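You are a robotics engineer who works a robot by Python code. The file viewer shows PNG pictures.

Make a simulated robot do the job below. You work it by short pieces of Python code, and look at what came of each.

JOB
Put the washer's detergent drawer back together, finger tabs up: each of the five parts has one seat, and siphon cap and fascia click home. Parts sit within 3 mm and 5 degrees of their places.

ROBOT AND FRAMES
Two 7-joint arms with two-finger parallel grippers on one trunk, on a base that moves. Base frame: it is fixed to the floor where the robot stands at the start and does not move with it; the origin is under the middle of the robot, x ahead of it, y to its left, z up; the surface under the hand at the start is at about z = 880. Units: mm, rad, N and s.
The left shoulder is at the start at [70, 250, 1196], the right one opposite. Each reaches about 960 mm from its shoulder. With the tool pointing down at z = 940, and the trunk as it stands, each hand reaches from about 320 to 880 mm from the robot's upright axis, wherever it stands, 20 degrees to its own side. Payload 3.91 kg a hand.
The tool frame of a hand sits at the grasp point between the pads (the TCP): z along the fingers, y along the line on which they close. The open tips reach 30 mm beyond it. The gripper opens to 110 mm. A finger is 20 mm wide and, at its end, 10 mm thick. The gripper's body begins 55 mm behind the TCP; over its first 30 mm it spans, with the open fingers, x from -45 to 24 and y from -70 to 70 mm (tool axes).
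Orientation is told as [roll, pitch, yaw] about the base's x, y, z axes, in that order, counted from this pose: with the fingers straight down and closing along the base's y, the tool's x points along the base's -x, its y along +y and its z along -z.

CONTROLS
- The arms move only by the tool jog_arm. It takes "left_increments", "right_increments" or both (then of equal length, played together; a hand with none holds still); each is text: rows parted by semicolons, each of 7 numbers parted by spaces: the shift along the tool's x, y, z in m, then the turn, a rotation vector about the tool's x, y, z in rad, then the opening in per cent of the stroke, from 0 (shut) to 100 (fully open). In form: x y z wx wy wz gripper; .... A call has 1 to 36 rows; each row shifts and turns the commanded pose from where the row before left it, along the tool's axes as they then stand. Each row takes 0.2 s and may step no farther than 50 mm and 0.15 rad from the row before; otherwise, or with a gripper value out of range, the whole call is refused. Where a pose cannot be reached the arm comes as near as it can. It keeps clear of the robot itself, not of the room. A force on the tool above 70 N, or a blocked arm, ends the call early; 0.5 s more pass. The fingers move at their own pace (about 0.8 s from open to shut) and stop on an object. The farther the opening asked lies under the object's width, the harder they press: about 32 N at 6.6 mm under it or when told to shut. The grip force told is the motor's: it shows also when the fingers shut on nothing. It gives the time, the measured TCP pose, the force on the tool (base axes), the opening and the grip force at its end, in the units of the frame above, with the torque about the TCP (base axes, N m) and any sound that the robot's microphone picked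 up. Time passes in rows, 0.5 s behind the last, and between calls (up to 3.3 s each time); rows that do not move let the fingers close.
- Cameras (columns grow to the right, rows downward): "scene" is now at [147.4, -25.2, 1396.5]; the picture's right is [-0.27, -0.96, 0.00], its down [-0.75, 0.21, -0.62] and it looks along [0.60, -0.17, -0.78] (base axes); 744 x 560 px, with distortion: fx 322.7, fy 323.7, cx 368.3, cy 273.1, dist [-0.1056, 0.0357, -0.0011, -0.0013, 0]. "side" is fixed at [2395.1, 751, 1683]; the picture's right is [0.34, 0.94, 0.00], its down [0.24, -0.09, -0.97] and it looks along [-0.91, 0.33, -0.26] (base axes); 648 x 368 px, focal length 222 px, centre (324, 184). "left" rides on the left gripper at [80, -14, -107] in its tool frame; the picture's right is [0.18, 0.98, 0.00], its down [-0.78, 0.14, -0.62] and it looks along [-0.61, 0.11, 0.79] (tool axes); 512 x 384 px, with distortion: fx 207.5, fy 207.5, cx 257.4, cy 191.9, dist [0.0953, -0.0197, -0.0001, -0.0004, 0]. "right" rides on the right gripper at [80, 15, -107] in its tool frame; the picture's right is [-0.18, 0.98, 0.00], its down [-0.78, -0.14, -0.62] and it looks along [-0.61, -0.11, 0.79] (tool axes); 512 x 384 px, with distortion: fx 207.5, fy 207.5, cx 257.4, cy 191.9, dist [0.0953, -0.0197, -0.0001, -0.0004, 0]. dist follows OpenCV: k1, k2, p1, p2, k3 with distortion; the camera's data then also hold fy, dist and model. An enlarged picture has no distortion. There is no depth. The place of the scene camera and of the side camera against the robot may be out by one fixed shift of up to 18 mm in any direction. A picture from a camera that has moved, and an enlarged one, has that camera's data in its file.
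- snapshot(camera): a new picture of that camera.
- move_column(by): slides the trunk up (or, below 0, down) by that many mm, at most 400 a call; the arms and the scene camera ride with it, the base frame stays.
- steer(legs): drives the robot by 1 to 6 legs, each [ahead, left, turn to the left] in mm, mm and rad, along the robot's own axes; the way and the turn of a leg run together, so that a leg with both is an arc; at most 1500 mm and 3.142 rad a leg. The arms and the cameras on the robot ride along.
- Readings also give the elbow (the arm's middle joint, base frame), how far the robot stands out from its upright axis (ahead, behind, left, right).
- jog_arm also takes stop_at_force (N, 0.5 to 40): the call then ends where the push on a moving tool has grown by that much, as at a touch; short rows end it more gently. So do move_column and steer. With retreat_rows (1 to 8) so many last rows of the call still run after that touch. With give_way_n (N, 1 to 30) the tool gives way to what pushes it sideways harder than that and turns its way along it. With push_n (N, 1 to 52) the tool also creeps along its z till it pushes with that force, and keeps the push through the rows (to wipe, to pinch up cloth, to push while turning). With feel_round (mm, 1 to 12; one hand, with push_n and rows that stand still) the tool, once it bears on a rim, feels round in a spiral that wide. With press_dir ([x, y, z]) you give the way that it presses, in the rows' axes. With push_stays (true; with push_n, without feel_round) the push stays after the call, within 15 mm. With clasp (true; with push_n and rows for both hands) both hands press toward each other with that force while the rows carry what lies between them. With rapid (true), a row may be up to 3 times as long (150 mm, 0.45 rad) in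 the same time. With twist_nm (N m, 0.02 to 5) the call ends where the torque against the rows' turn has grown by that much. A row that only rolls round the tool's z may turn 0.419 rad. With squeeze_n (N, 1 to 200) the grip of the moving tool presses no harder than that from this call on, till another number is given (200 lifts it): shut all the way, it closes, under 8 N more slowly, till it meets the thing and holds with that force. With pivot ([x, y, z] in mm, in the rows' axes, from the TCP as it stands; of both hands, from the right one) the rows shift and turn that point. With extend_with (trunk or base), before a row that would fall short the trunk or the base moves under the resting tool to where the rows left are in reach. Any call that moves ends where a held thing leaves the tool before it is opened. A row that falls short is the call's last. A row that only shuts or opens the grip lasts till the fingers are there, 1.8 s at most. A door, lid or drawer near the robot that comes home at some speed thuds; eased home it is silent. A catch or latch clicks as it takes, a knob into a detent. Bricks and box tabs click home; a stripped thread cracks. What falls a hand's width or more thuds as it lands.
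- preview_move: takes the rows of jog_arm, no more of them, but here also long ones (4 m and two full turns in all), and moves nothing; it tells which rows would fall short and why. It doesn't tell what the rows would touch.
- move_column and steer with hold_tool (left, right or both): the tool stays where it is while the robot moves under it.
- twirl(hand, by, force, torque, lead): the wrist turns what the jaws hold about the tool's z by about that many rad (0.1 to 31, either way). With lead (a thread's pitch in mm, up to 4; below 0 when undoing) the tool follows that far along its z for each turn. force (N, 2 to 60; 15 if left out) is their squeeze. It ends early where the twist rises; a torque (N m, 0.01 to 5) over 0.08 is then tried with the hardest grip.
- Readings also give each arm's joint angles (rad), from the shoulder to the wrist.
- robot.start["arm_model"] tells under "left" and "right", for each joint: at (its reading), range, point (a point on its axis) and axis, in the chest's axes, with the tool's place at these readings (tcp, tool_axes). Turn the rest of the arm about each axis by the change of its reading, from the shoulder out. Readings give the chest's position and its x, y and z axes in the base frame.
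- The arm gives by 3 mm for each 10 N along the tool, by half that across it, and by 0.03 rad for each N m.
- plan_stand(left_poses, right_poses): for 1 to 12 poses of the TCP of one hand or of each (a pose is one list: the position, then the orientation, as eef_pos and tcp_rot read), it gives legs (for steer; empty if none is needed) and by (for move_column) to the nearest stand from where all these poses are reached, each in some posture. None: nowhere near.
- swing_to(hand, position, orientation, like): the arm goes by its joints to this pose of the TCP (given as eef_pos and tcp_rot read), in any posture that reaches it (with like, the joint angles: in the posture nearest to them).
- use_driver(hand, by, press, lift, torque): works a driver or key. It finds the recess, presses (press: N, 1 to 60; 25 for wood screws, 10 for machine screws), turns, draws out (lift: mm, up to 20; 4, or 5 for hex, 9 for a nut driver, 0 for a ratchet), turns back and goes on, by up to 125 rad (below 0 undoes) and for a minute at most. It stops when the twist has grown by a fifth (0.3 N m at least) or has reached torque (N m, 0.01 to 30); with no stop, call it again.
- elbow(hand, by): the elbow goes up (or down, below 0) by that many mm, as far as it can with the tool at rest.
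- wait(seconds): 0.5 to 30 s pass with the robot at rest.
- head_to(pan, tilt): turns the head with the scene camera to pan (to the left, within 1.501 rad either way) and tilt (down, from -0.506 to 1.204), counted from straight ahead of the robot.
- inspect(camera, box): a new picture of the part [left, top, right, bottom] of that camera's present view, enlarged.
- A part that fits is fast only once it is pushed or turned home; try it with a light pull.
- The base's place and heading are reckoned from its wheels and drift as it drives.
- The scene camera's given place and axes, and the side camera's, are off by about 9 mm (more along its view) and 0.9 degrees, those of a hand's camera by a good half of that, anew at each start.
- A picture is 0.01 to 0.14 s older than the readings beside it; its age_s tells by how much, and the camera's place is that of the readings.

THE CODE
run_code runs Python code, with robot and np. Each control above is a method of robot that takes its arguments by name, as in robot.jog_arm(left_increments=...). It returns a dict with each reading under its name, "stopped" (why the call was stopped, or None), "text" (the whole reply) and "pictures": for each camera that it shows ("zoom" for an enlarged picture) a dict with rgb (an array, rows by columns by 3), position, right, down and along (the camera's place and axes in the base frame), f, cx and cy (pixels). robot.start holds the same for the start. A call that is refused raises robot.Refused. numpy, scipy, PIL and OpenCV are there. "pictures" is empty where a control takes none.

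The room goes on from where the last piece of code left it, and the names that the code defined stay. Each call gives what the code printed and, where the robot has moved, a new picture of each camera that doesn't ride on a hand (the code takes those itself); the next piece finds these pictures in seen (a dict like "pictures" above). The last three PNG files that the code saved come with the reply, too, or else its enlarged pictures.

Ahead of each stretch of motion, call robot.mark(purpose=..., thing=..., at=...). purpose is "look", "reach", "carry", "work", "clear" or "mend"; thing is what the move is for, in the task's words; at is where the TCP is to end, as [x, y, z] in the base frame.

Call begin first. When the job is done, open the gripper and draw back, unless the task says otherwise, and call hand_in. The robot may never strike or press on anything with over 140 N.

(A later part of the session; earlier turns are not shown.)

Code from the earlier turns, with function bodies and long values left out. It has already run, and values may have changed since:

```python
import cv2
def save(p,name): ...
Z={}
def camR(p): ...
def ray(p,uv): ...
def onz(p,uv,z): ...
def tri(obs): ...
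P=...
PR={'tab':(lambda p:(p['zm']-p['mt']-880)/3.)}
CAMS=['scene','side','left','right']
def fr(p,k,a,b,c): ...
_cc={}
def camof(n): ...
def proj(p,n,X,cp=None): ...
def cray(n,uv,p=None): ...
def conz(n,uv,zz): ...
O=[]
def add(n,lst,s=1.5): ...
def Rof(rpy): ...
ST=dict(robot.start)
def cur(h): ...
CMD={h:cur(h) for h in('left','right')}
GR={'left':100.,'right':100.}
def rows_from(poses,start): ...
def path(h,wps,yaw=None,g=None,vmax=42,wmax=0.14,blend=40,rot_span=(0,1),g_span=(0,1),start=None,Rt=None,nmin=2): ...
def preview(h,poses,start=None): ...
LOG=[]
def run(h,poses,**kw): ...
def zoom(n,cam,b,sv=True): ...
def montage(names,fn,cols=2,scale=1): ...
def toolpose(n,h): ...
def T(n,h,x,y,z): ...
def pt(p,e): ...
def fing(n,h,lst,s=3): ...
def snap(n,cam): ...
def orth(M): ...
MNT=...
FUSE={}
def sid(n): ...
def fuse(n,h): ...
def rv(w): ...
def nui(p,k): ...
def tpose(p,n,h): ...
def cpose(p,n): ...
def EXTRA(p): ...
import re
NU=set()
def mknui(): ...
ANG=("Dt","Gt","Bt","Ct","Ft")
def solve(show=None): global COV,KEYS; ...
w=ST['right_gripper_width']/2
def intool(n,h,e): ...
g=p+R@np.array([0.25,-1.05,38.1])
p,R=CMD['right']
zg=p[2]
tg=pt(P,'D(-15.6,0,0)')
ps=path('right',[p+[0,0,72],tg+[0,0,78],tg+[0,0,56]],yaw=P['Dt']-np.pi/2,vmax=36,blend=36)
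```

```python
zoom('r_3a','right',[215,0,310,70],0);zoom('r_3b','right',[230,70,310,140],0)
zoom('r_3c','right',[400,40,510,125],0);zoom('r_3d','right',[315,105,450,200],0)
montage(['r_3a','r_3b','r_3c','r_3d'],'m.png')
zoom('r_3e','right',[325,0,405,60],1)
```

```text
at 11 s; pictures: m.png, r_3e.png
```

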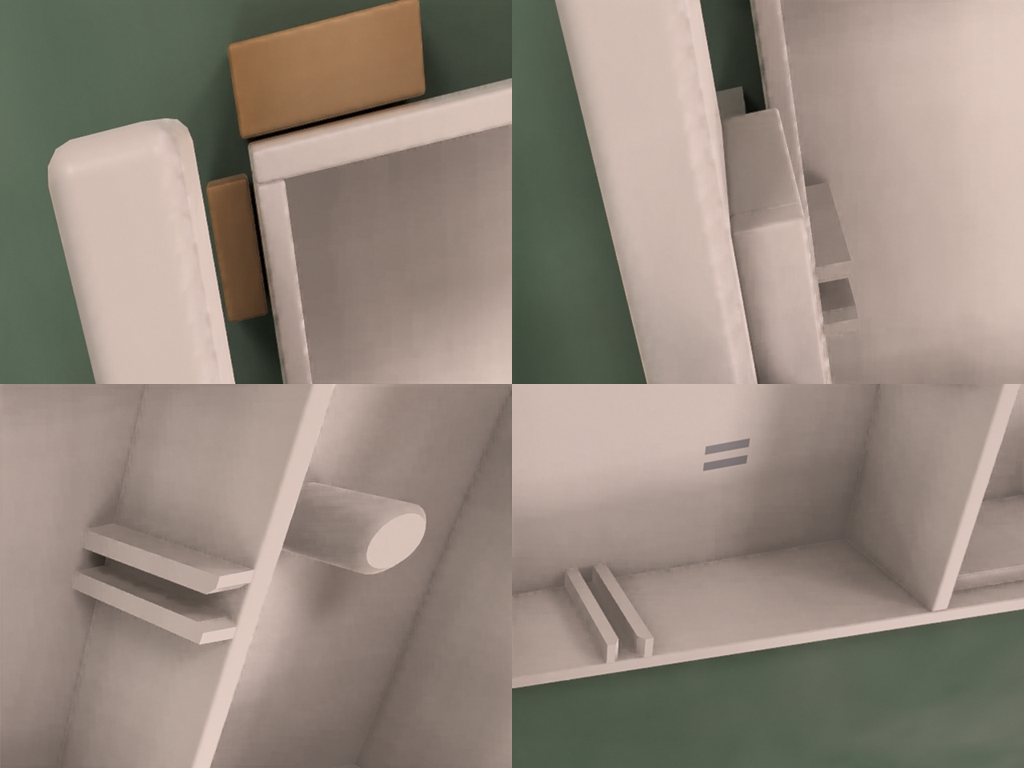

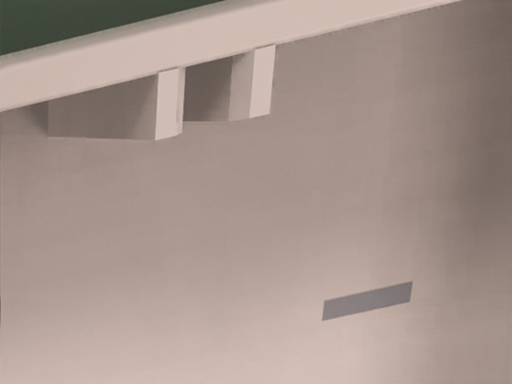

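```python
O[:]=[o for o in O if not(o[0]=='r_1a' and 'FH-2' in o[1])]
PR['fth']=lambda p:(p['Fth']-12)/0.1
add('r_3a',[('D(0,W/2,H)',(248,141)),('D(t,W/2-t,H)',(285,180))],2)
add('r_3b',[('D(t+gd,gw,H)',(338,261)),('D(t+gd,gw,fl)',(316,182)),('D(t+gd,-gw,H)',(347,329))],2.5)
add('r_3c',[('D(ap,0,hp)',(396,157)),('D(am-gd,gw,H)',(221,191)),('D(am-gd,-gw,H)',(198,260)),('D(am-gd,gw,fl)',(88,143)),('D(am-gd,-gw,fl)',(74,204)),('D(am,gw,H)',(254,185))],2)
add('r_3d',[('D(ag-gw,-W/2+t+gd,H)',(95,262)),('D(ag+gw,-W/2+t+gd,H)',(142,254)),('D(ag-gw,-W/2+t+gd,fl)',(52,186)),('D(ag+gw,-W/2+t+gd,fl)',(94,180)),('D(am,-W/2+t,H)',(420,227)),('D(am+t,-W/2+t,H)',(436,224)),('D(am,-W/2+t,fl)',(331,153)),('D(aI,-bI,fl)',(214.5,70.5))],2)
add('r_3e',[('D(ag-gw,W/2-t-gd,H)',(155,140)),('D(ag+gw,W/2-t-gd,H)',(269,114)),('D(ag-gw,W/2-t-gd,fl)',(49,137)),('D(aI,bI,fl)',(367,301))],2)
P.update(aI=100,bI=35)
add('s_fr',[('D(aI,bI,fl)',(216,65)),('D(aI,-bI,fl)',(473.5,66))],1)
add('r_dr',[('D(aI,bI,fl)',(274.5,205)),('D(aI,-bI,fl)',(180,199))],1)
add('s_3',[('D(-Td,Tw,0)',(258,379)),('D(-Td,-Tw,0)',(456,380)),('D(ag+gw,W/2-t-gd,H)',(120,9)),('D(ag+gw,-W/2+t+gd,H)',(593,11))],1.5)
add('side_3',[('D(0,W/2,H)',(405,191)),('D(0,-W/2,H)',(221,195)),('D(L,W/2,H)',(197,318))],2)
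P.update(qa=-21.6,qb=0,qc=56,qra=0,qrb=0,qrc=0)
PR['q']=lambda p:[p['qra']/10,p['qrb']/10,p['qrc']/10]
def Q(a,b,c,k='q'): return f'D({k}a+({a})+({k}rb*({c})-{k}rc*({b}))/1000,{k}b+({b})+({k}rc*({a})-{k}ra*({c}))/1000,{k}c+({c})+({k}ra*({b})-{k}rb*({a}))/1000)'
P.update(Flw=40,Fl0=5,Fl1=18)
add('s_1',[('F(0,Flw,Fl1)',(208,441)),('F(0,Flw,Fl0)',(196,473)),('F(0,-Flw,Fl1)',(462,442)),('F(0,-Flw,Fl0)',(443,474))],1)
add('r_fa',[('F(0,-Flw,Fl0)',(191,149)),('F(0,-Flw,Fl1)',(175,167)),('F(0,Flw,Fl0)',(368,160)),('F(0,Flw,Fl1)',(358,178))],1)
add('s_3',[(Q(0,'Flw','Fl1'),(197.5,271)),(Q(0,'Flw','Fl0'),(199,304)),(Q(0,'-Flw','Fl1'),(543,272)),(Q(0,'-Flw','Fl0'),(537,305)),(Q('Fth+Fcd','Fcw','Fch'),(223,121))],1.2)
add('r_3b',[(Q('Fth+Fcd','Fcw','Fch'),(291,216)),(Q('Fth+Fcd','Fcw',0),(266,108))],2)
add('side_3',[(Q('Fth+Fcd','-Fcw','Fch'),(254,128)),(Q('Fth+Fcd','Fcw','Fch'),(336,126)),(Q('Fth+Fcd','-Fcw',0),(267,188)),(Q('Fth+Fcd','Fcw',0),(352,186))],2.5)
solve()
print(tpose(P,'r_3a','right')[0],CMD['right'][0])
for e in[Q('Fth/2',0,'FH'),Q('Fth/2',0,0),Q('Fth/2','FL',0),'D(-15.6,0,H)','D(-15.6,80,H)','D(-15.6,0,0)']: print(e[:30],intool('r_3a','right',e))
```

```text
cost 66.82426063094752 201
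zm=891.23(0.9); mt=11.85(1.5); Dx=390.04(0.4); Dy=-100.40(0.4); Dt=-14.79(0.1); L=227.72(0.6); W=147.83(0.4); H=49.11(0.4); t=4.14(0.1); am=148.96(0.4); fl=3.46(0.5); ag=69.06(0.2); ap=188.32(1.0); hp=31.38(1.1); gd=5.90(0.1); gw=6.29(0.1); Tw=26.05(0.1); Td=9.31(0.2); Th=45.63(0.5); Tc=2.56(0.2); Tb=5.47(0.2); Tn=18.58(0.2); Gx=623.40(0.8); Gy=99.49(0.7); Gt=-14.78(0.2); GL=72.01(0.2); GH=44.60(0.4); Gth=1.73(0.2); Gs=7.48(0.4); Gt1=43.55(0.4); Gt2=-37.55(0.4); Gtw=10.93(0.2); Gth2=13.53(0.4); Bx=497.11(0.8); By=130.33(0.7); Bt=-14.84(0.2); BL=69.64(0.2); BH=44.54(0.6); Bth=1.75(0.2); Bt1=35.95(0.2); Btw=11.31(0.2); Bth2=13.19(0.5); Cx=544.71(0.7); Cy=70.36(0.6); Ct=-15.29(0.3); CL=69.23(0.3); CW=34.51(0.3); Cth=2.91(0.6); Ckl=15.17(0.3); Ckw=5.62(0.2); Ckh=20.76(0.7); Cho=40.08(0.4); Kx=723.86(1.3); Ky=172.17(0.9); KH=25.68(0.9); Fx=495.71(0.5); Fy=-396.98(0.6); Ft=-14.92(0.2); FL=79.08(0.4); FH=63.84(0.6); Fth=12.01(0.1); Fcw=33.69(0.2); Fcd=9.36(0.3); Fch=53.91(0.5); Fiw=19.19(0.8); mx=797.24(1.4); my=203.59(1.0); scene0=-10.84(1.0); scene1=-1.10(1.2); scene2=4.62(1.2); scene3=-3.61(2.0); scene4=-9.11(1.6); scene5=-14.27(1.6); side0=-0.28(3.9); side1=2.64(5.3); side2=1.14(5.7); side3=-9.44(2.7); side4=-3.59(2.3); side5=-0.42(1.4); left0=-3.04(0.7); left1=1.56(0.7); left2=-1.58(0.9); left3=6.80(4.1); left4=-0.82(3.8); left5=3.62(2.2); right0=-3.06(0.4); right1=2.98(0.5); right2=-2.21(0.7); right3=-2.59(1.7); right4=-10.50(1.7); right5=6.80(1.5); fw=9.66(0.1); fz=30.08(0.5); fo=0.58(0.2); aI=109.12(0.3); bI=35.01(0.2); qa=-19.91(0.4); qb=-0.31(0.2); qc=54.83(0.7); qra=-4.57(4.8); qrb=5.10(5.4); qrc=-1.97(4.3); Flw=39.96(0.1); Fl0=7.81(0.6); Fl1=23.25(0.6)
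  out r_3a D(0,W/2,H) [2.24 9.18]
[ 377.02  -97.81 1032.23] [ 375.64  -96.41 1031.85]
D(qa+(Fth/2)+(qrb*(FH)-qrc*(0) [ 0.79 -0.37 22.35]
D(qa+(Fth/2)+(qrb*(0)-qrc*(0)) [ 0.49 -0.8  86.19]
D(qa+(Fth/2)+(qrb*(0)-qrc*(FL) [79.57 -0.74 86.57]
D(-15.6,0,H) [ 0.8  -2.51 91.89]
D(-15.6,80,H) [80.8 -2.6 91.9]
D(-15.6,0,0) [  0.8   -2.59 141.  ]
at 11 s; pictures: none, as the robot has not moved
```

```python
def Dv(a,b,c=0): return fr(P,'D',a,b,c)-fr(P,'D',0,0,0)
p,R=CMD['right']
q=p+Dv(-1.7,0.3)
ps=[(q+[0,0,-d],R,0) for d in(1.5,4,7,10,14,19,24,29,34,39,44,48,51,53.5,55.5)]
r=run('right',ps,stop_at_force=8)
zoom('r_4a','right',[215,0,345,150],1)
zoom('s_4','scene',[320,290,445,372])
zoom('side_4','side',[110,200,165,240]);
```

```text
rows 15 stopped: None | t 14.2 pos [372.6, -96.6, 979.3] aim [374.07 -95.69 976.35] rot [0.005, -0.003, -1.829] F [-0.8, -0.5, 4.4] M [-0.05, -0.1, -0.02] w 11.9 32.0
  > right joints allow a turn about the tool's z of: [2.618, -3.316]
  > heard: snap
at 14 s; pictures: scene, side, r_4a.png, s_4.png, side_4.png
```

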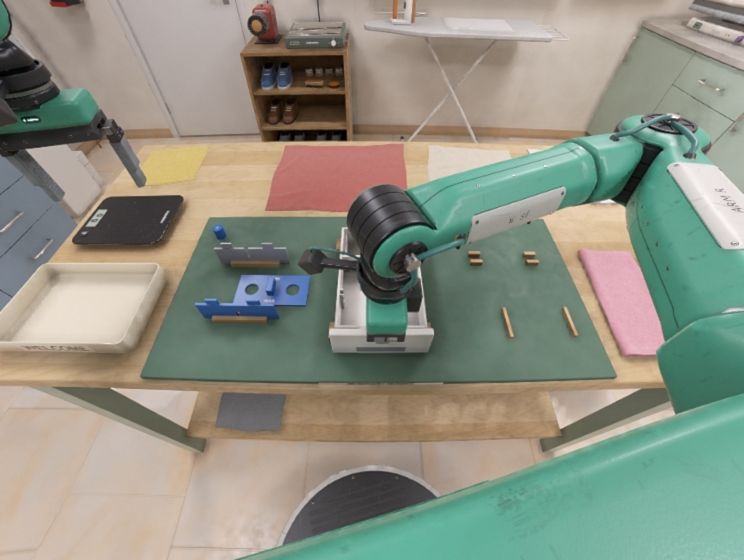

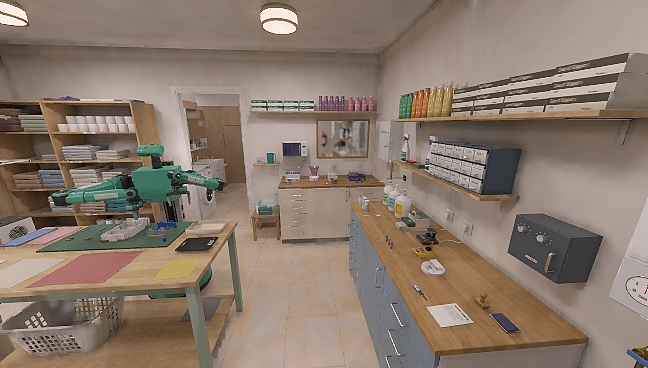

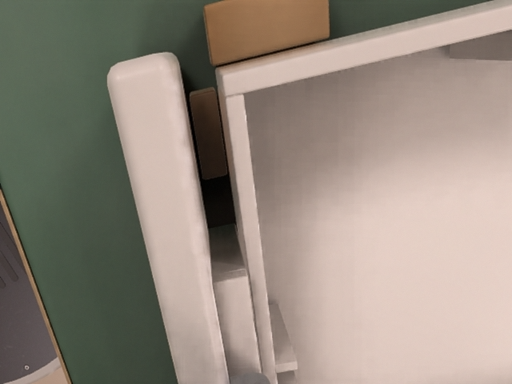

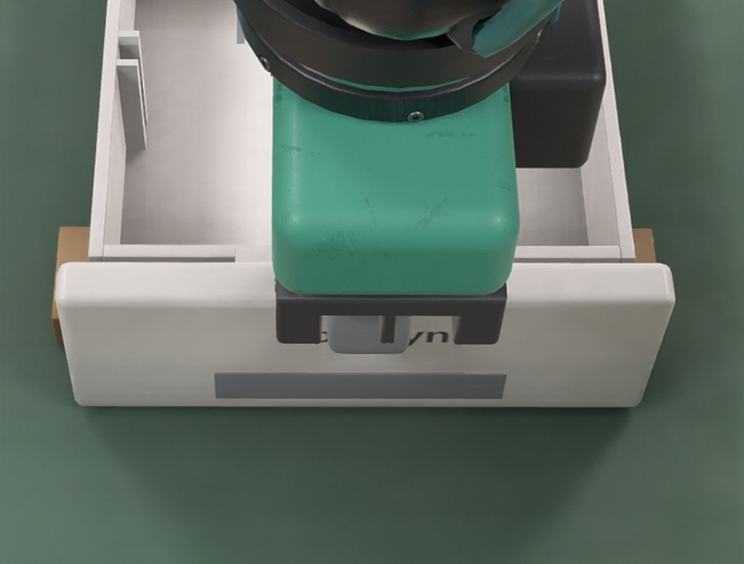

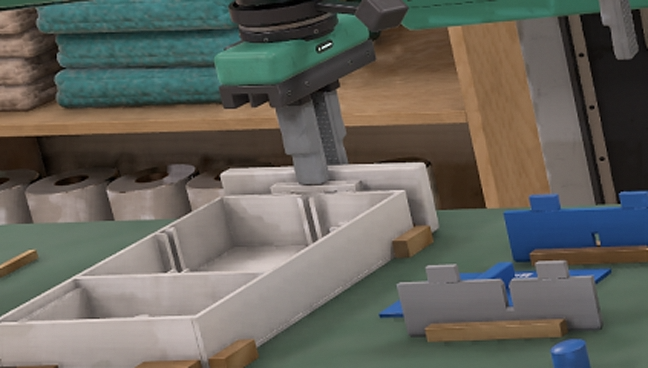

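```python
for qc in(0,1,2,3):
    print(qc,[proj(P,'s_4',pt(P,e)) for e in(f'D(-21.6,Flw,Fl1+{qc})',f'D(-21.6,-Flw,Fl0+{qc})')], proj(P,'r_4a',pt(P,f'D(-0.2,Fcw,Fch+{qc})')),proj(P,'side_4',pt(P,f'D(-0.2,-Fcw,Fch+{qc})')))
print(proj(P,'s_4',pt(P,'D(ag+gw,W/2-t-gd,H)')), fuse('r_4a','right')[0],fuse('r_2a','right')[0])
p,R=CMD['right']
robot.mark(purpose='work',thing='fascia',at=list(p))
r=run('right',[(p+[0,0,-d],R,0) for d in(1.2,2.4,3.6)])
zoom('s_5','scene',[320,290,445,372]);zoom('r_5a','right',[215,0,345,150],0);print(fuse('r_5a','right')[0])
```

```text
0 [array([215.2 , 373.59]), array([501.82, 398.92])] [253.65 272.3 ] [270.52 188.44]
1 [array([215.11, 371.97]), array([502.15, 397.37])] [253.99 273.57] [270.25 187.36]
2 [array([215.01, 370.35]), array([502.49, 395.82])] [254.33 274.85] [269.98 186.27]
3 [array([214.91, 368.72]), array([502.82, 394.27])] [254.67 276.14] [269.71 185.19]
[140.14  30.26] [373.2  -96.69 978.81] [ 502.11 -399.02  976.8 ]
rows 3 stopped: None | t 15.1 pos [372.6, -96.6, 979.2] aim [374.07 -95.69 972.75] rot [0.005, -0.003, -1.829] F [0.4, -1.0, 15.8] M [-0.15, 0.02, 0.02] w 11.9 31.9
  > right joints allow a turn about the tool's z of: [2.618, -3.316]
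[373.21 -96.69 978.75]
at 15 s; pictures: scene, side, s_5.png
```

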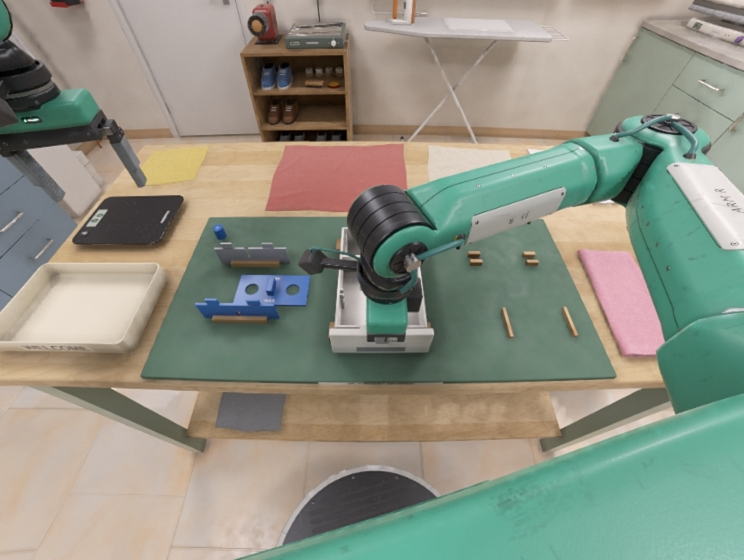

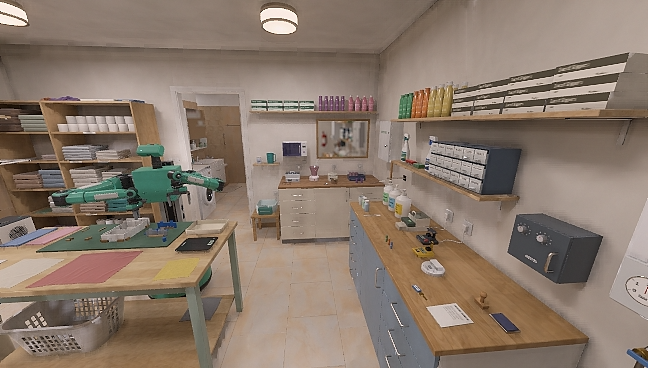

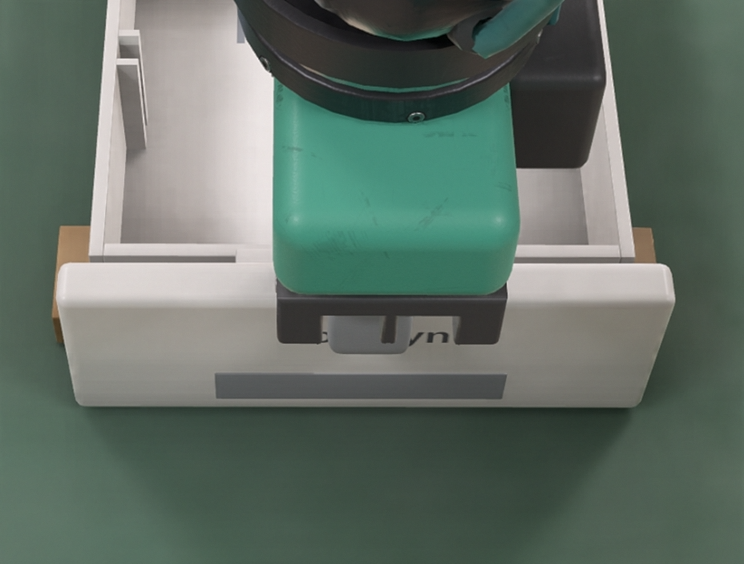

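```python
p,R=CMD['right']
r=run('right',[(p+[0,0,d],R,0) for d in(2.5,5,6.3)])
zoom('s_6','scene',[320,290,445,372]);zoom('r_6a','right',[215,0,345,150],0);print(fuse('r_6a','right')[0])
montage(['r_5a','r_6a'],'m.png')
```

```text
rows 3 stopped: None | t 15.8 pos [372.7, -96.5, 979.3] aim [374.07 -95.69 979.05] rot [0.005, -0.003, -1.829] F [-0.5, 0.5, -2.7] M [-0.14, -0.11, 0.07] w 11.9 32.0
  > right joints allow a turn about the tool's z of: [2.618, -3.316]
[373.33 -96.58 978.81]
at 16 s; pictures: scene, side, s_6.png, m.png
```

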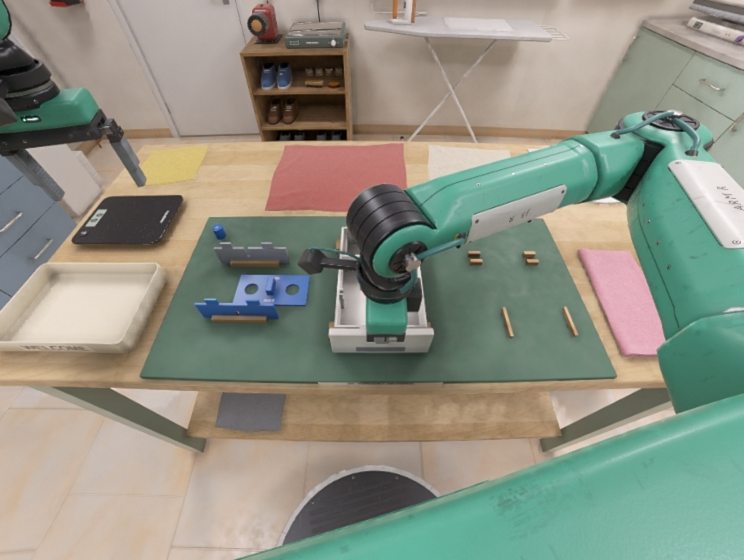

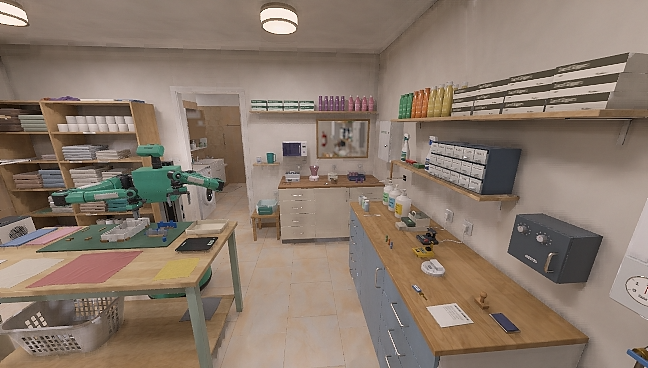

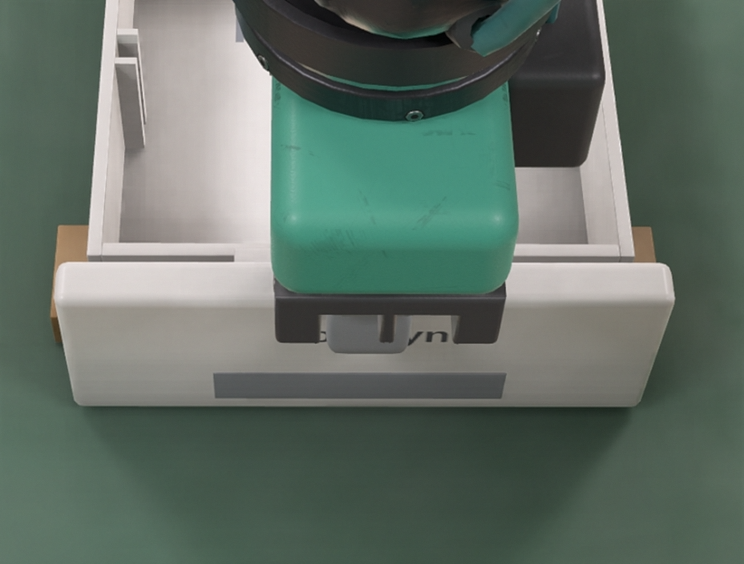

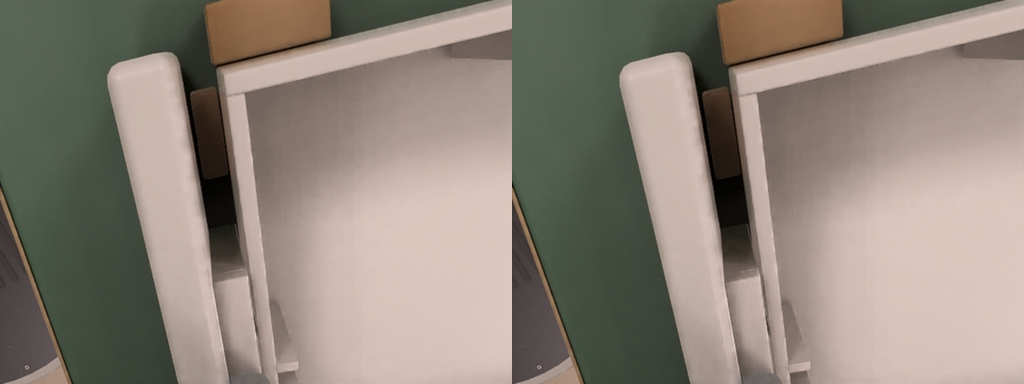

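```python
p,R=CMD['right']
park=np.array([400,-420,1070.])
robot.mark(purpose='clear',thing='fascia',at=list(park))
ps=[(p+[0,0,-0.8],R,26)]
GR['right']=26
ps+=path('right',[p+[0,0,70],park],start=(ps[0][0],R),g=60,g_span=(0.2,1),blend=40)
r=run('right',ps)
cap=pt(P,'V(Kx,Ky,zm+KH)')
robot.mark(purpose='reach',thing='siphon cap',at=list(cap+[0,0,14]))
ps=path('left',[cap+[0,0,110],cap+[0,0,30+22]],yaw=P['Dt'],g=42,rot_span=(0,0.9),g_span=(0,0.8))
post=pt(P,'D(ap,0,hp)')
preview('left',ps+[(cap+[0,0,14],ps[-1][1],0),(cap+[0,0,110],ps[-1][1],0),(post+[0,0,110],ps[-1][1],0),(post+[0,0,15],ps[-1][1],0)])
r=run('left',ps)
snap('l7','left')
def zat(n,cam,X,w,h=None,sv=True):
    q=robot.snapshot(camera=cam)['pictures'][cam]
    R=camR(q);o=q['position']+R@np.array([P[f'{cam}{i}'] for i in range(3)]);R=R@rv([P[f'{cam}{i}'] for i in range(3,6)])
    K=np.array([[q['f'],0,q['cx']],[0,q.get('fy',q['f']),q['cy']],[0,0,1.]])
    uv=cv2.projectPoints(((np.array(X)-o)@R).reshape(1,3),np.zeros(3),np.zeros(3),K,np.array(q.get('dist',np.zeros(5)),float))[0].ravel()
    H_,W_=q['rgb'].shape[:2];h=h or w*H_/W_
    u=np.clip(uv[0],w/2,W_-w/2);v=np.clip(uv[1],h/2,H_-h/2)
    return zoom(n,cam,[u-w/2,v-h/2,u+w/2,v+h/2],sv)
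zat('l_7a','left',cap,84,sv=0);zat('l_7b','left',CMD['left'][0]-[0,0,30],110,sv=0)
zat('l_7c','left',pt(P,'G(0,40,GH)'),130,sv=0);zat('l_7d','left',pt(P,'G(0,-35,GH)'),150,sv=0)
montage(['l_7a','l_7b','l_7c','l_7d'],'m.png')
zat('s_7','scene',cap+[0,0,10],60,sv=0);zat('side_7','side',cap+[0,0,20],50,sv=0);montage(['s_7','side_7'],'m2.png')
```

```text
rows 14 stopped: None | t 20.1 pos [398.4, -420.4, 1071.5] aim [ 400. -420. 1070.] rot [0.004, -0.003, -1.827] F [-0.7, 0.5, 0.3] M [-0.02, 0.01, 0.02] w 65.9 0.1
  > right joints allow a turn about the tool's z of: [3.491, -2.269]
12 every row is in reach
rows 8 stopped: None | t 22.9 pos [722.9, 170.2, 971.0] aim [723.86 172.17 968.91] rot [0.004, -0.002, -0.259] F [0.1, -0.7, 0.5] M [0.01, 0.0, 0.02] w 46.1 0.2
  > left joints allow a turn about the tool's z of: [3.491, -2.443]
mount [  80.71  -14.29 -108.12] [[0.1777, -0.7772, -0.6036], [0.9841, 0.139, 0.1107], [-0.0021, -0.6137, 0.7896]]
at 23 s; pictures: scene, side, l7.png, m.png, m2.png
```

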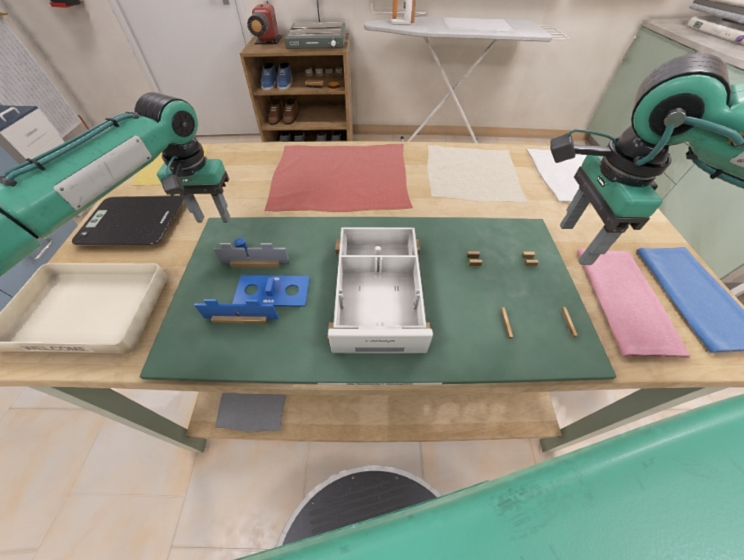

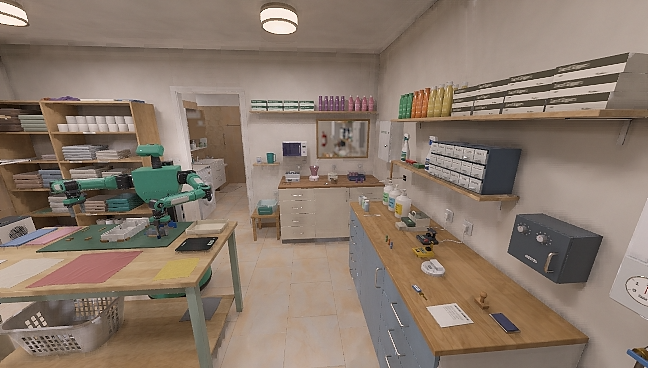

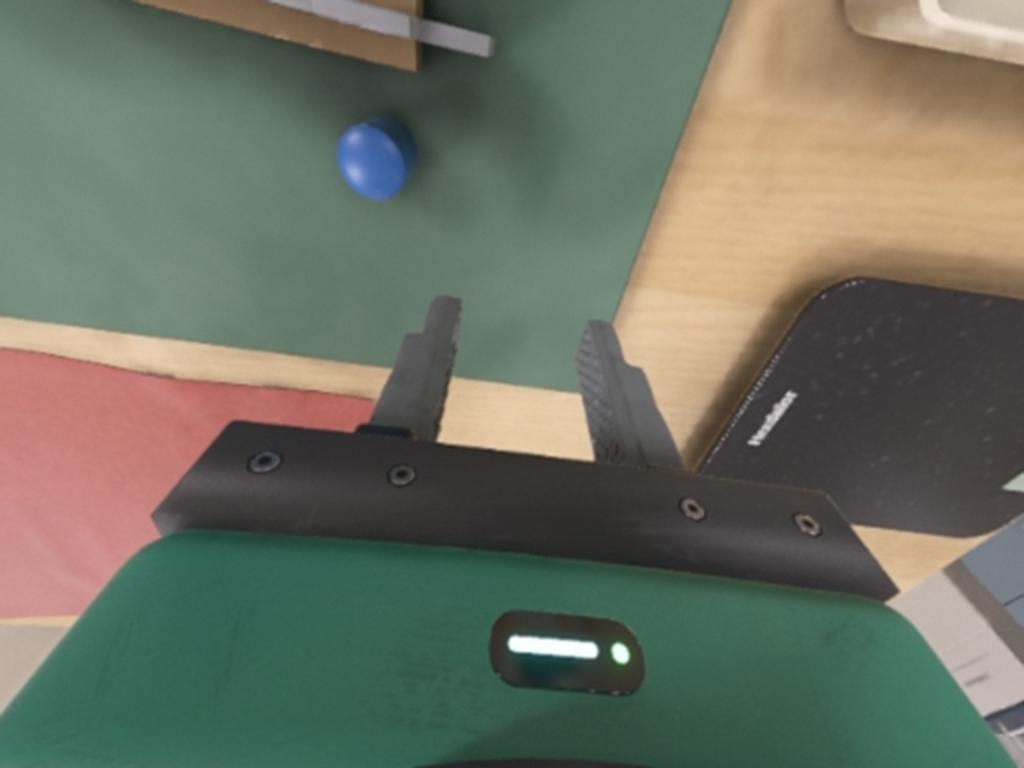

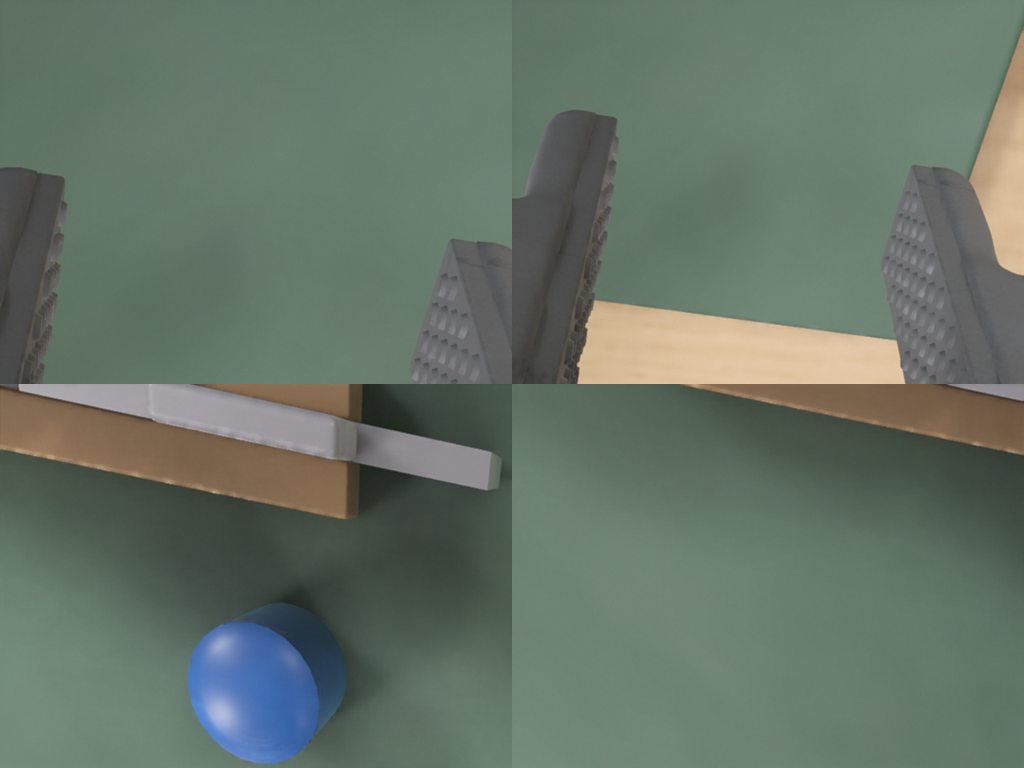

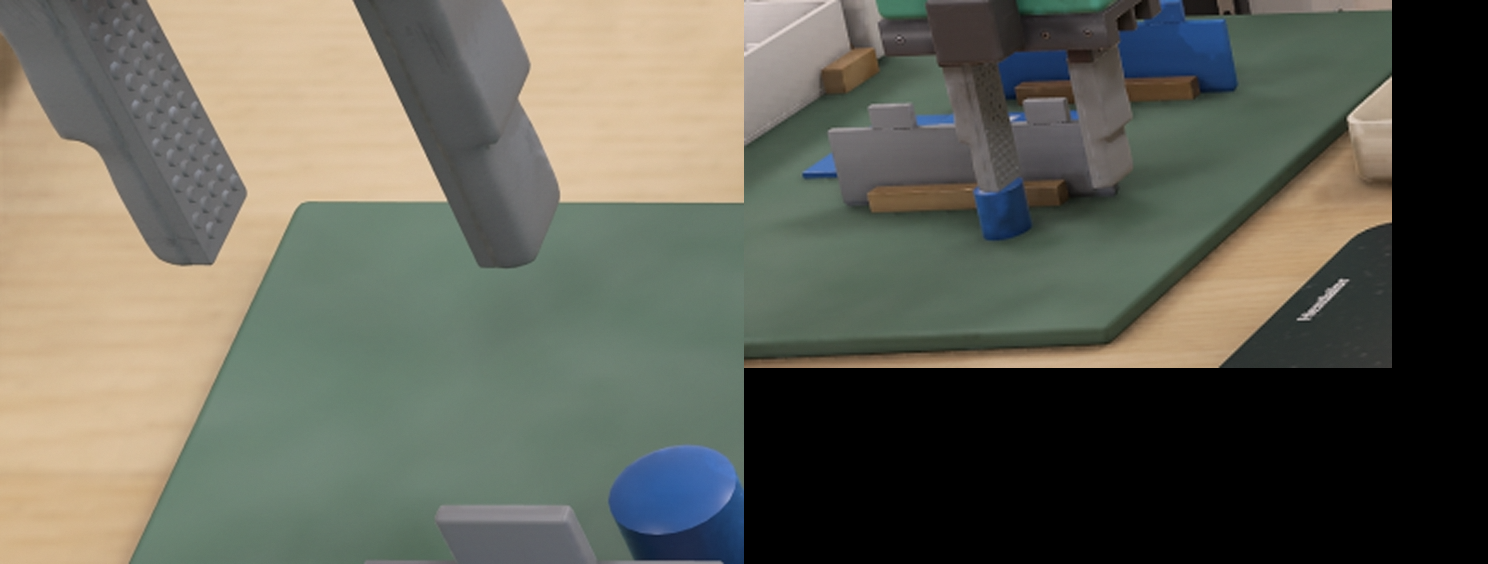

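```python
print(LOG[-1]['text'])
c2=conz('l_7c',(254,308),cap[2]);print(c2,cap)
zat('l_7e','left',c2,70,sv=1)
zat('s_7b','scene',pt(P,'G(20,10,GH/2)'),100,sv=1)
```

```text
time_s: 22.9
left_eef_pos: [722.9, 170.2, 971.0]
left_tcp_rot: [0.004, -0.002, -0.259]
left_force: [0.1, -0.7, 0.5]
left_moment: [0.01, 0.0, 0.02]
left_gripper_width: 46.1
left_gripper_force: 0.2
left_joint angles: [1.419, 0.457, -1.389, 1.225, 1.398, -1.63, 0.489]
left_elbow: [434.7, 408.2, 1144.1]
right_eef_pos: [397.1, -420.9, 1072.3]
right_tcp_rot: [0.004, -0.001, -1.827]
right_force: [0.0, 0.8, -0.1]
right_moment: [0.0, -0.01, 0.01]
right_gripper_width: 65.9
right_gripper_force: 0.1
right_joint angles: [1.623, 1.524, -1.414, 2.246, -1.443, 1.73, -0.581]
right_elbow: [110.9, -648.9, 1201.0]
left joints allow a turn about the tool's z of: [3.491, -2.443]
trunk travel left (down, up): [-631.0, 309.0]
robot x, y, heading: [0.3, -0.8, -0.002]
stands out: [777.0, 290.0, 488.0, 723.0]
chest position: [4.1, -0.4, 1195.7]
chest axes: [[1.0, 0.0, -0.0035], [0.0, 1.0, 0.0011], [0.0035, -0.0011, 1.0]]
head pan, tilt: [-0.272, 0.892]
[666.67 123.3  916.91] [723.86 172.17 916.91]
at 23 s; pictures: l_7e.png, s_7b.png
```

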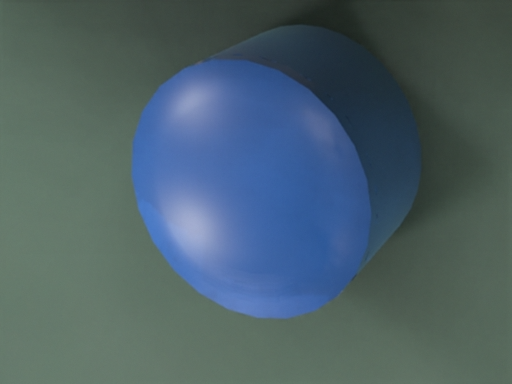

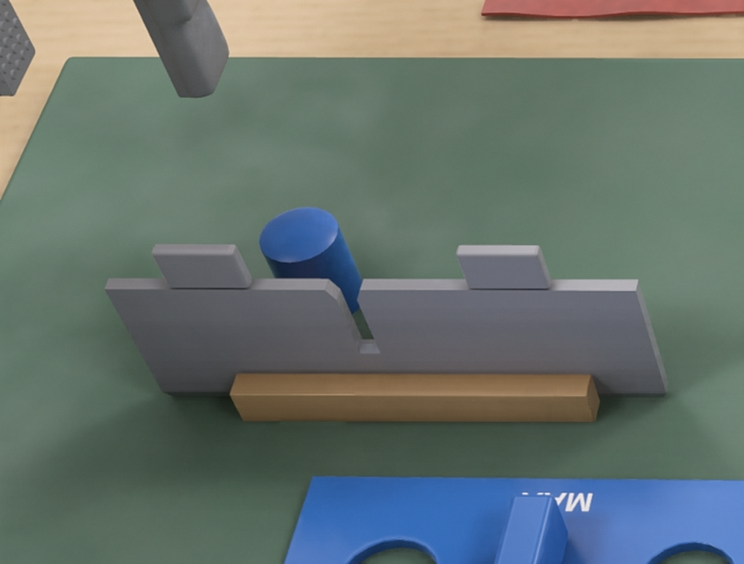

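```python
def circ(n,uvs,z):
    X=np.array([conz(n,uv,z)[:2] for uv in uvs]);A=np.c_[2*X,np.ones(len(X))];s=np.linalg.lstsq(A,(X**2).sum(1),rcond=None)[0]
    return np.r_[s[:2],z],np.sqrt(s[2]+s[:2]@s[:2])
rim=[(133,165),(370,210),(228,58),(273,319),(341,294),(161,86),(319,100),(180,276)]
c2,rr=circ('l_7e',rim,cap[2]);print(c2,rr)
print('base',circ('l_7e',[(302,24),(421,158),(383,60),(412,207),(270,30)],P['zm']))
P.update(Jx=c2[0],Jy=c2[1])
add('l_7e',[('V(Jx,Jy,zm+KH)',proj(P,'l_7e',c2))],2)
add('s_7b',[('V(Jx,Jy,zm+KH)',(298.5,234.5)),('G(Gth,GL,GH)',(109,278.5)),('G(-Gth,GL,GH)',(105,289)),('G(Gth,-GL,GH)',(638,279.5)),('G(-Gth,-GL,GH)',(637,290)),('V(mx,my,zm)',(68,57))])
add('s_7',[('V(Jx,Jy,zm+KH)',(673,489.5))],2)
fing('s_7','left',[(1,1,(212,264)),(-1,1,(248,195)),(1,-1,(479,267))],3)
fing('l_7b','left',[(1,-1,(105,117)),(1,1,(402,165)),(-1,1,(370,260))],3)
add('l_7c',[('G(Gth,GL,GH)',(489,106)),('G(-Gth,GL,GH)',(491,66))],2)
solve(show='zm|D|G|J|K|left|f')
print(tpose(P,'l_7e','left')[0],CMD['left'][0]); print(intool('l_7e','left','V(Jx,Jy,zm+KH)'))
print(circ('l_7e',rim,P['zm']+P['KH']),circ('l_7e',[(302,24),(421,158),(383,60),(412,207),(270,30)],P['zm']))
```

```text
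[667.32 123.11 916.91] 11.038319292530526
base (array([666.99, 123.87, 891.23]), np.float64(10.835330484263782))
cost 72.35242324584333 217
zm=892.09(0.8); Dx=389.90(0.4); Dy=-100.50(0.4); Dt=-14.76(0.1); fl=3.34(0.4); Gx=622.57(0.5); Gy=99.11(0.4); Gt=-14.70(0.1); GL=71.83(0.2); GH=44.58(0.4); Gth=1.93(0.1); Gs=7.53(0.4); Gt1=43.61(0.4); Gt2=-37.34(0.3); Gtw=10.91(0.2); Gth2=13.25(0.4); Kx=722.92(0.9); Ky=171.75(0.6); KH=25.60(0.5); left0=-2.62(0.5); left1=1.89(0.7); left2=-1.26(0.7); left3=8.85(3.6); left4=-3.29(2.9); left5=3.89(2.1); fw=9.61(0.1); fz=30.10(0.5); fo=0.59(0.2); Jx=667.46(0.6); Jy=123.90(0.5)
  out r_3a D(0,W/2,H) [2.07 9.22]
[722.89 170.43 971.12] [723.86 172.17 968.91]
[ 41.84 -59.38  53.06]
(array([667.48, 123.86, 917.69]), np.float64(10.951843058860659)) (array([667.12, 124.55, 892.09]), np.float64(10.757581902800332))
at 23 s; pictures: none, as the robot has not moved
```

```python
CMD['left']=(tpose(P,'l_7e','left')[0],CMD['left'][1])
cap=np.array([667.4,124.1,P['zm']+P['KH']])
g=cap+[0,0,14]
robot.mark(purpose='reach',thing='siphon cap',at=list(g))
ps=path('left',[cap+[0,0,53],g],vmax=24,blend=22)
r=run('left',ps)
snap('l8','left')
zat('l_8','left',cap,100,sv=1)
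zat('s_8','scene',cap,60,sv=1)
print(fuse('l_8','left')[0])
```

```text
rows 6 stopped: None | t 24.5 pos [666.7, 126.5, 930.3] aim [667.4  124.1  931.69] rot [0.004, -0.002, -0.259] F [-0.3, 0.1, 0.5] M [-0.02, -0.01, -0.03] w 46.1 0.1
  > left joints allow a turn about the tool's z of: [3.665, -2.269]
mount [  80.12  -16.51 -108.83] [[0.1788, -0.7763, -0.6044], [0.9839, 0.1406, 0.1105], [-0.0008, -0.6144, 0.789]]
[666.39 125.29 931.27]
at 25 s; pictures: scene, side, l8.png, l_8.png, s_8.png
```

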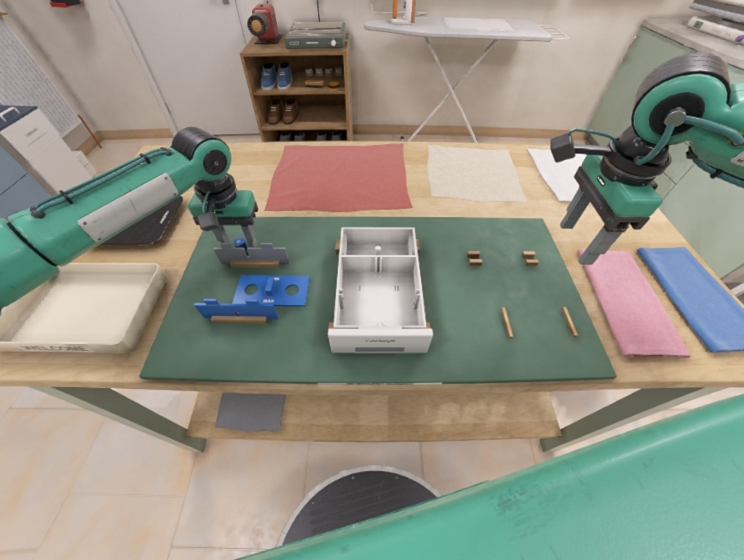

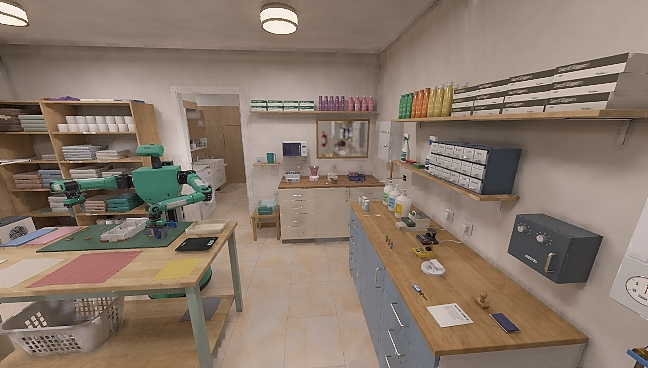

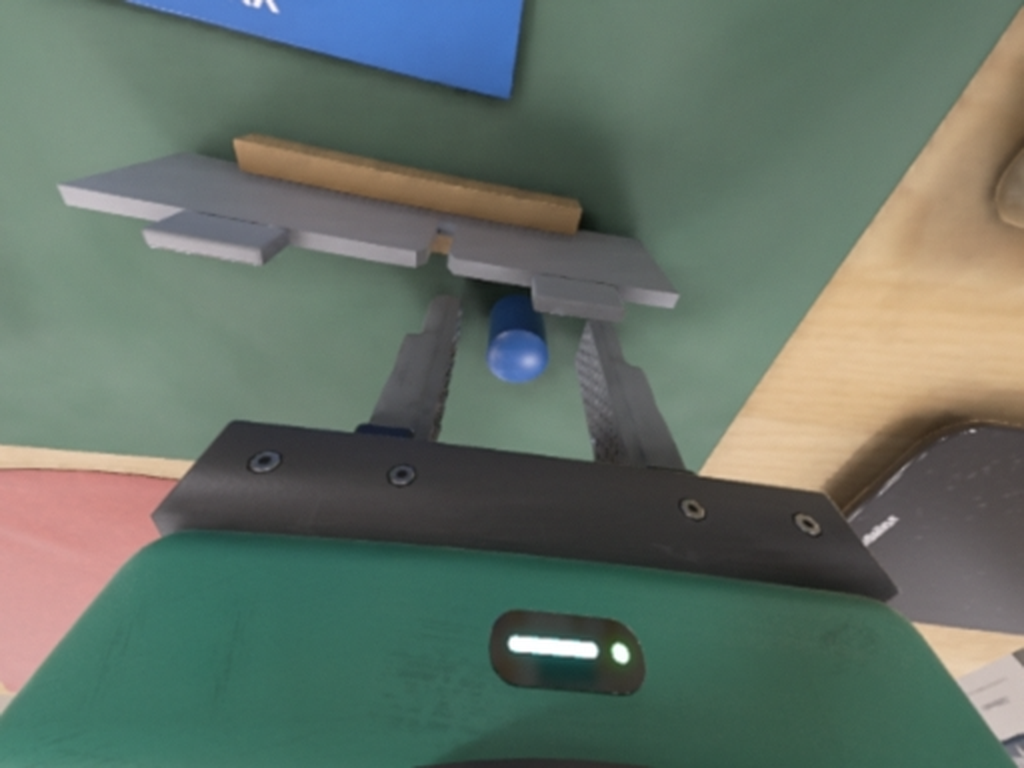

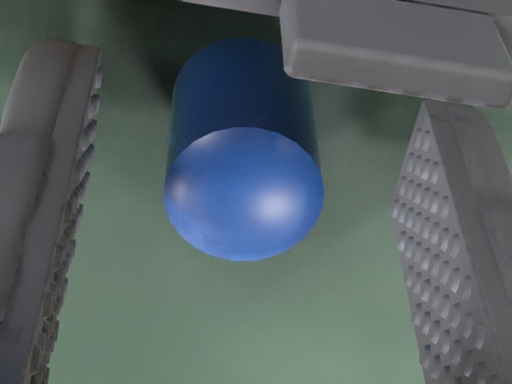

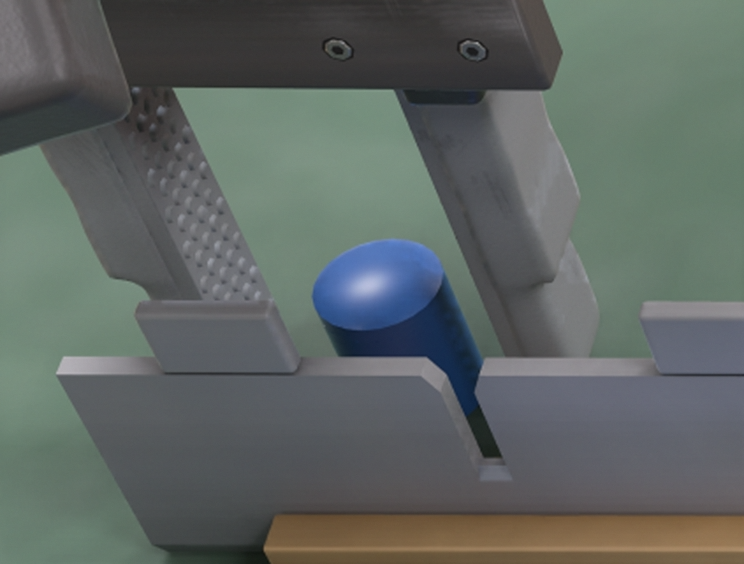

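```python
zat('l_8a','left',pt(P,'G(0,-62,GH-10)'),110,sv=0);zat('l_8b','left',pt(P,'G(0,62,GH-10)'),85,sv=0);zat('l_8c','left',pt(P,'G(0,Gs,GH-10)'),85,sv=0);zat('l_8d','left',pt(P,'C(CW,CL,0)'),85,sv=0)
montage(['l_8a','l_8b','l_8c','l_8d'],'m0.png')
p,R=CMD['left']
r=run('left',[(p,R,0)])
assert 18<r['left_gripper_width']<24
post=pt(P,'D(ap,0,0)');post[2]=p[2];zcap=p[2]
robot.mark(purpose='carry',thing='siphon cap',at=list(post+[0,0,8]))
ps=path('left',[p+[0,0,85],post+[0,0,85],post+[0,0,39]],vmax=38,blend=36)
r=run('left',ps)
snap('l9','left')
zat('l_9a','left',pt(P,'D(ap-10,0,hp)'),100,sv=0);zat('l_9b','left',pt(P,'D(am-5,0,H-15)'),90,sv=0);zat('l_9c','left',pt(P,'D(185,W/2-5,H)'),150,sv=0);zat('l_9d','left',pt(P,'D(185,-W/2+5,H)'),150,sv=0)
montage(['l_9a','l_9b','l_9c','l_9d'],'m.png')
zat('s_9','scene',pt(P,'D(ap-15,0,hp)'),100,sv=0)
```

```text
rows 1 stopped: None | t 25.3 pos [666.6, 126.2, 932.7] aim [667.4  124.1  931.69] rot [0.002, 0.002, -0.261] F [0.3, 0.1, -0.3] M [0.04, -0.01, 0.03] w 20.8 31.8
  > left_mean force: [0.01, -0.12, 0.33]
  > right_mean force: [0.33, -0.08, 0.09]
  > left joints allow a turn about the tool's z of: [3.665, -2.269]
rows 14 stopped: None | t 28.5 pos [570.2, -146.1, 968.2] aim [ 571.71 -148.39  970.69] rot [0.002, 0.002, -0.261] F [-0.3, -0.2, 0.9] M [0.01, -0.01, -0.01] w 20.8 32.2
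  > left joints allow a turn about the tool's z of: [4.014, -1.92]
mount [  80.7   -15.07 -107.97] [[0.1797, -0.7748, -0.6061], [0.9837, 0.1418, 0.1104], [0.0005, -0.6161, 0.7877]]
at 28 s; pictures: scene, side, m0.png, l9.png, m.png
```

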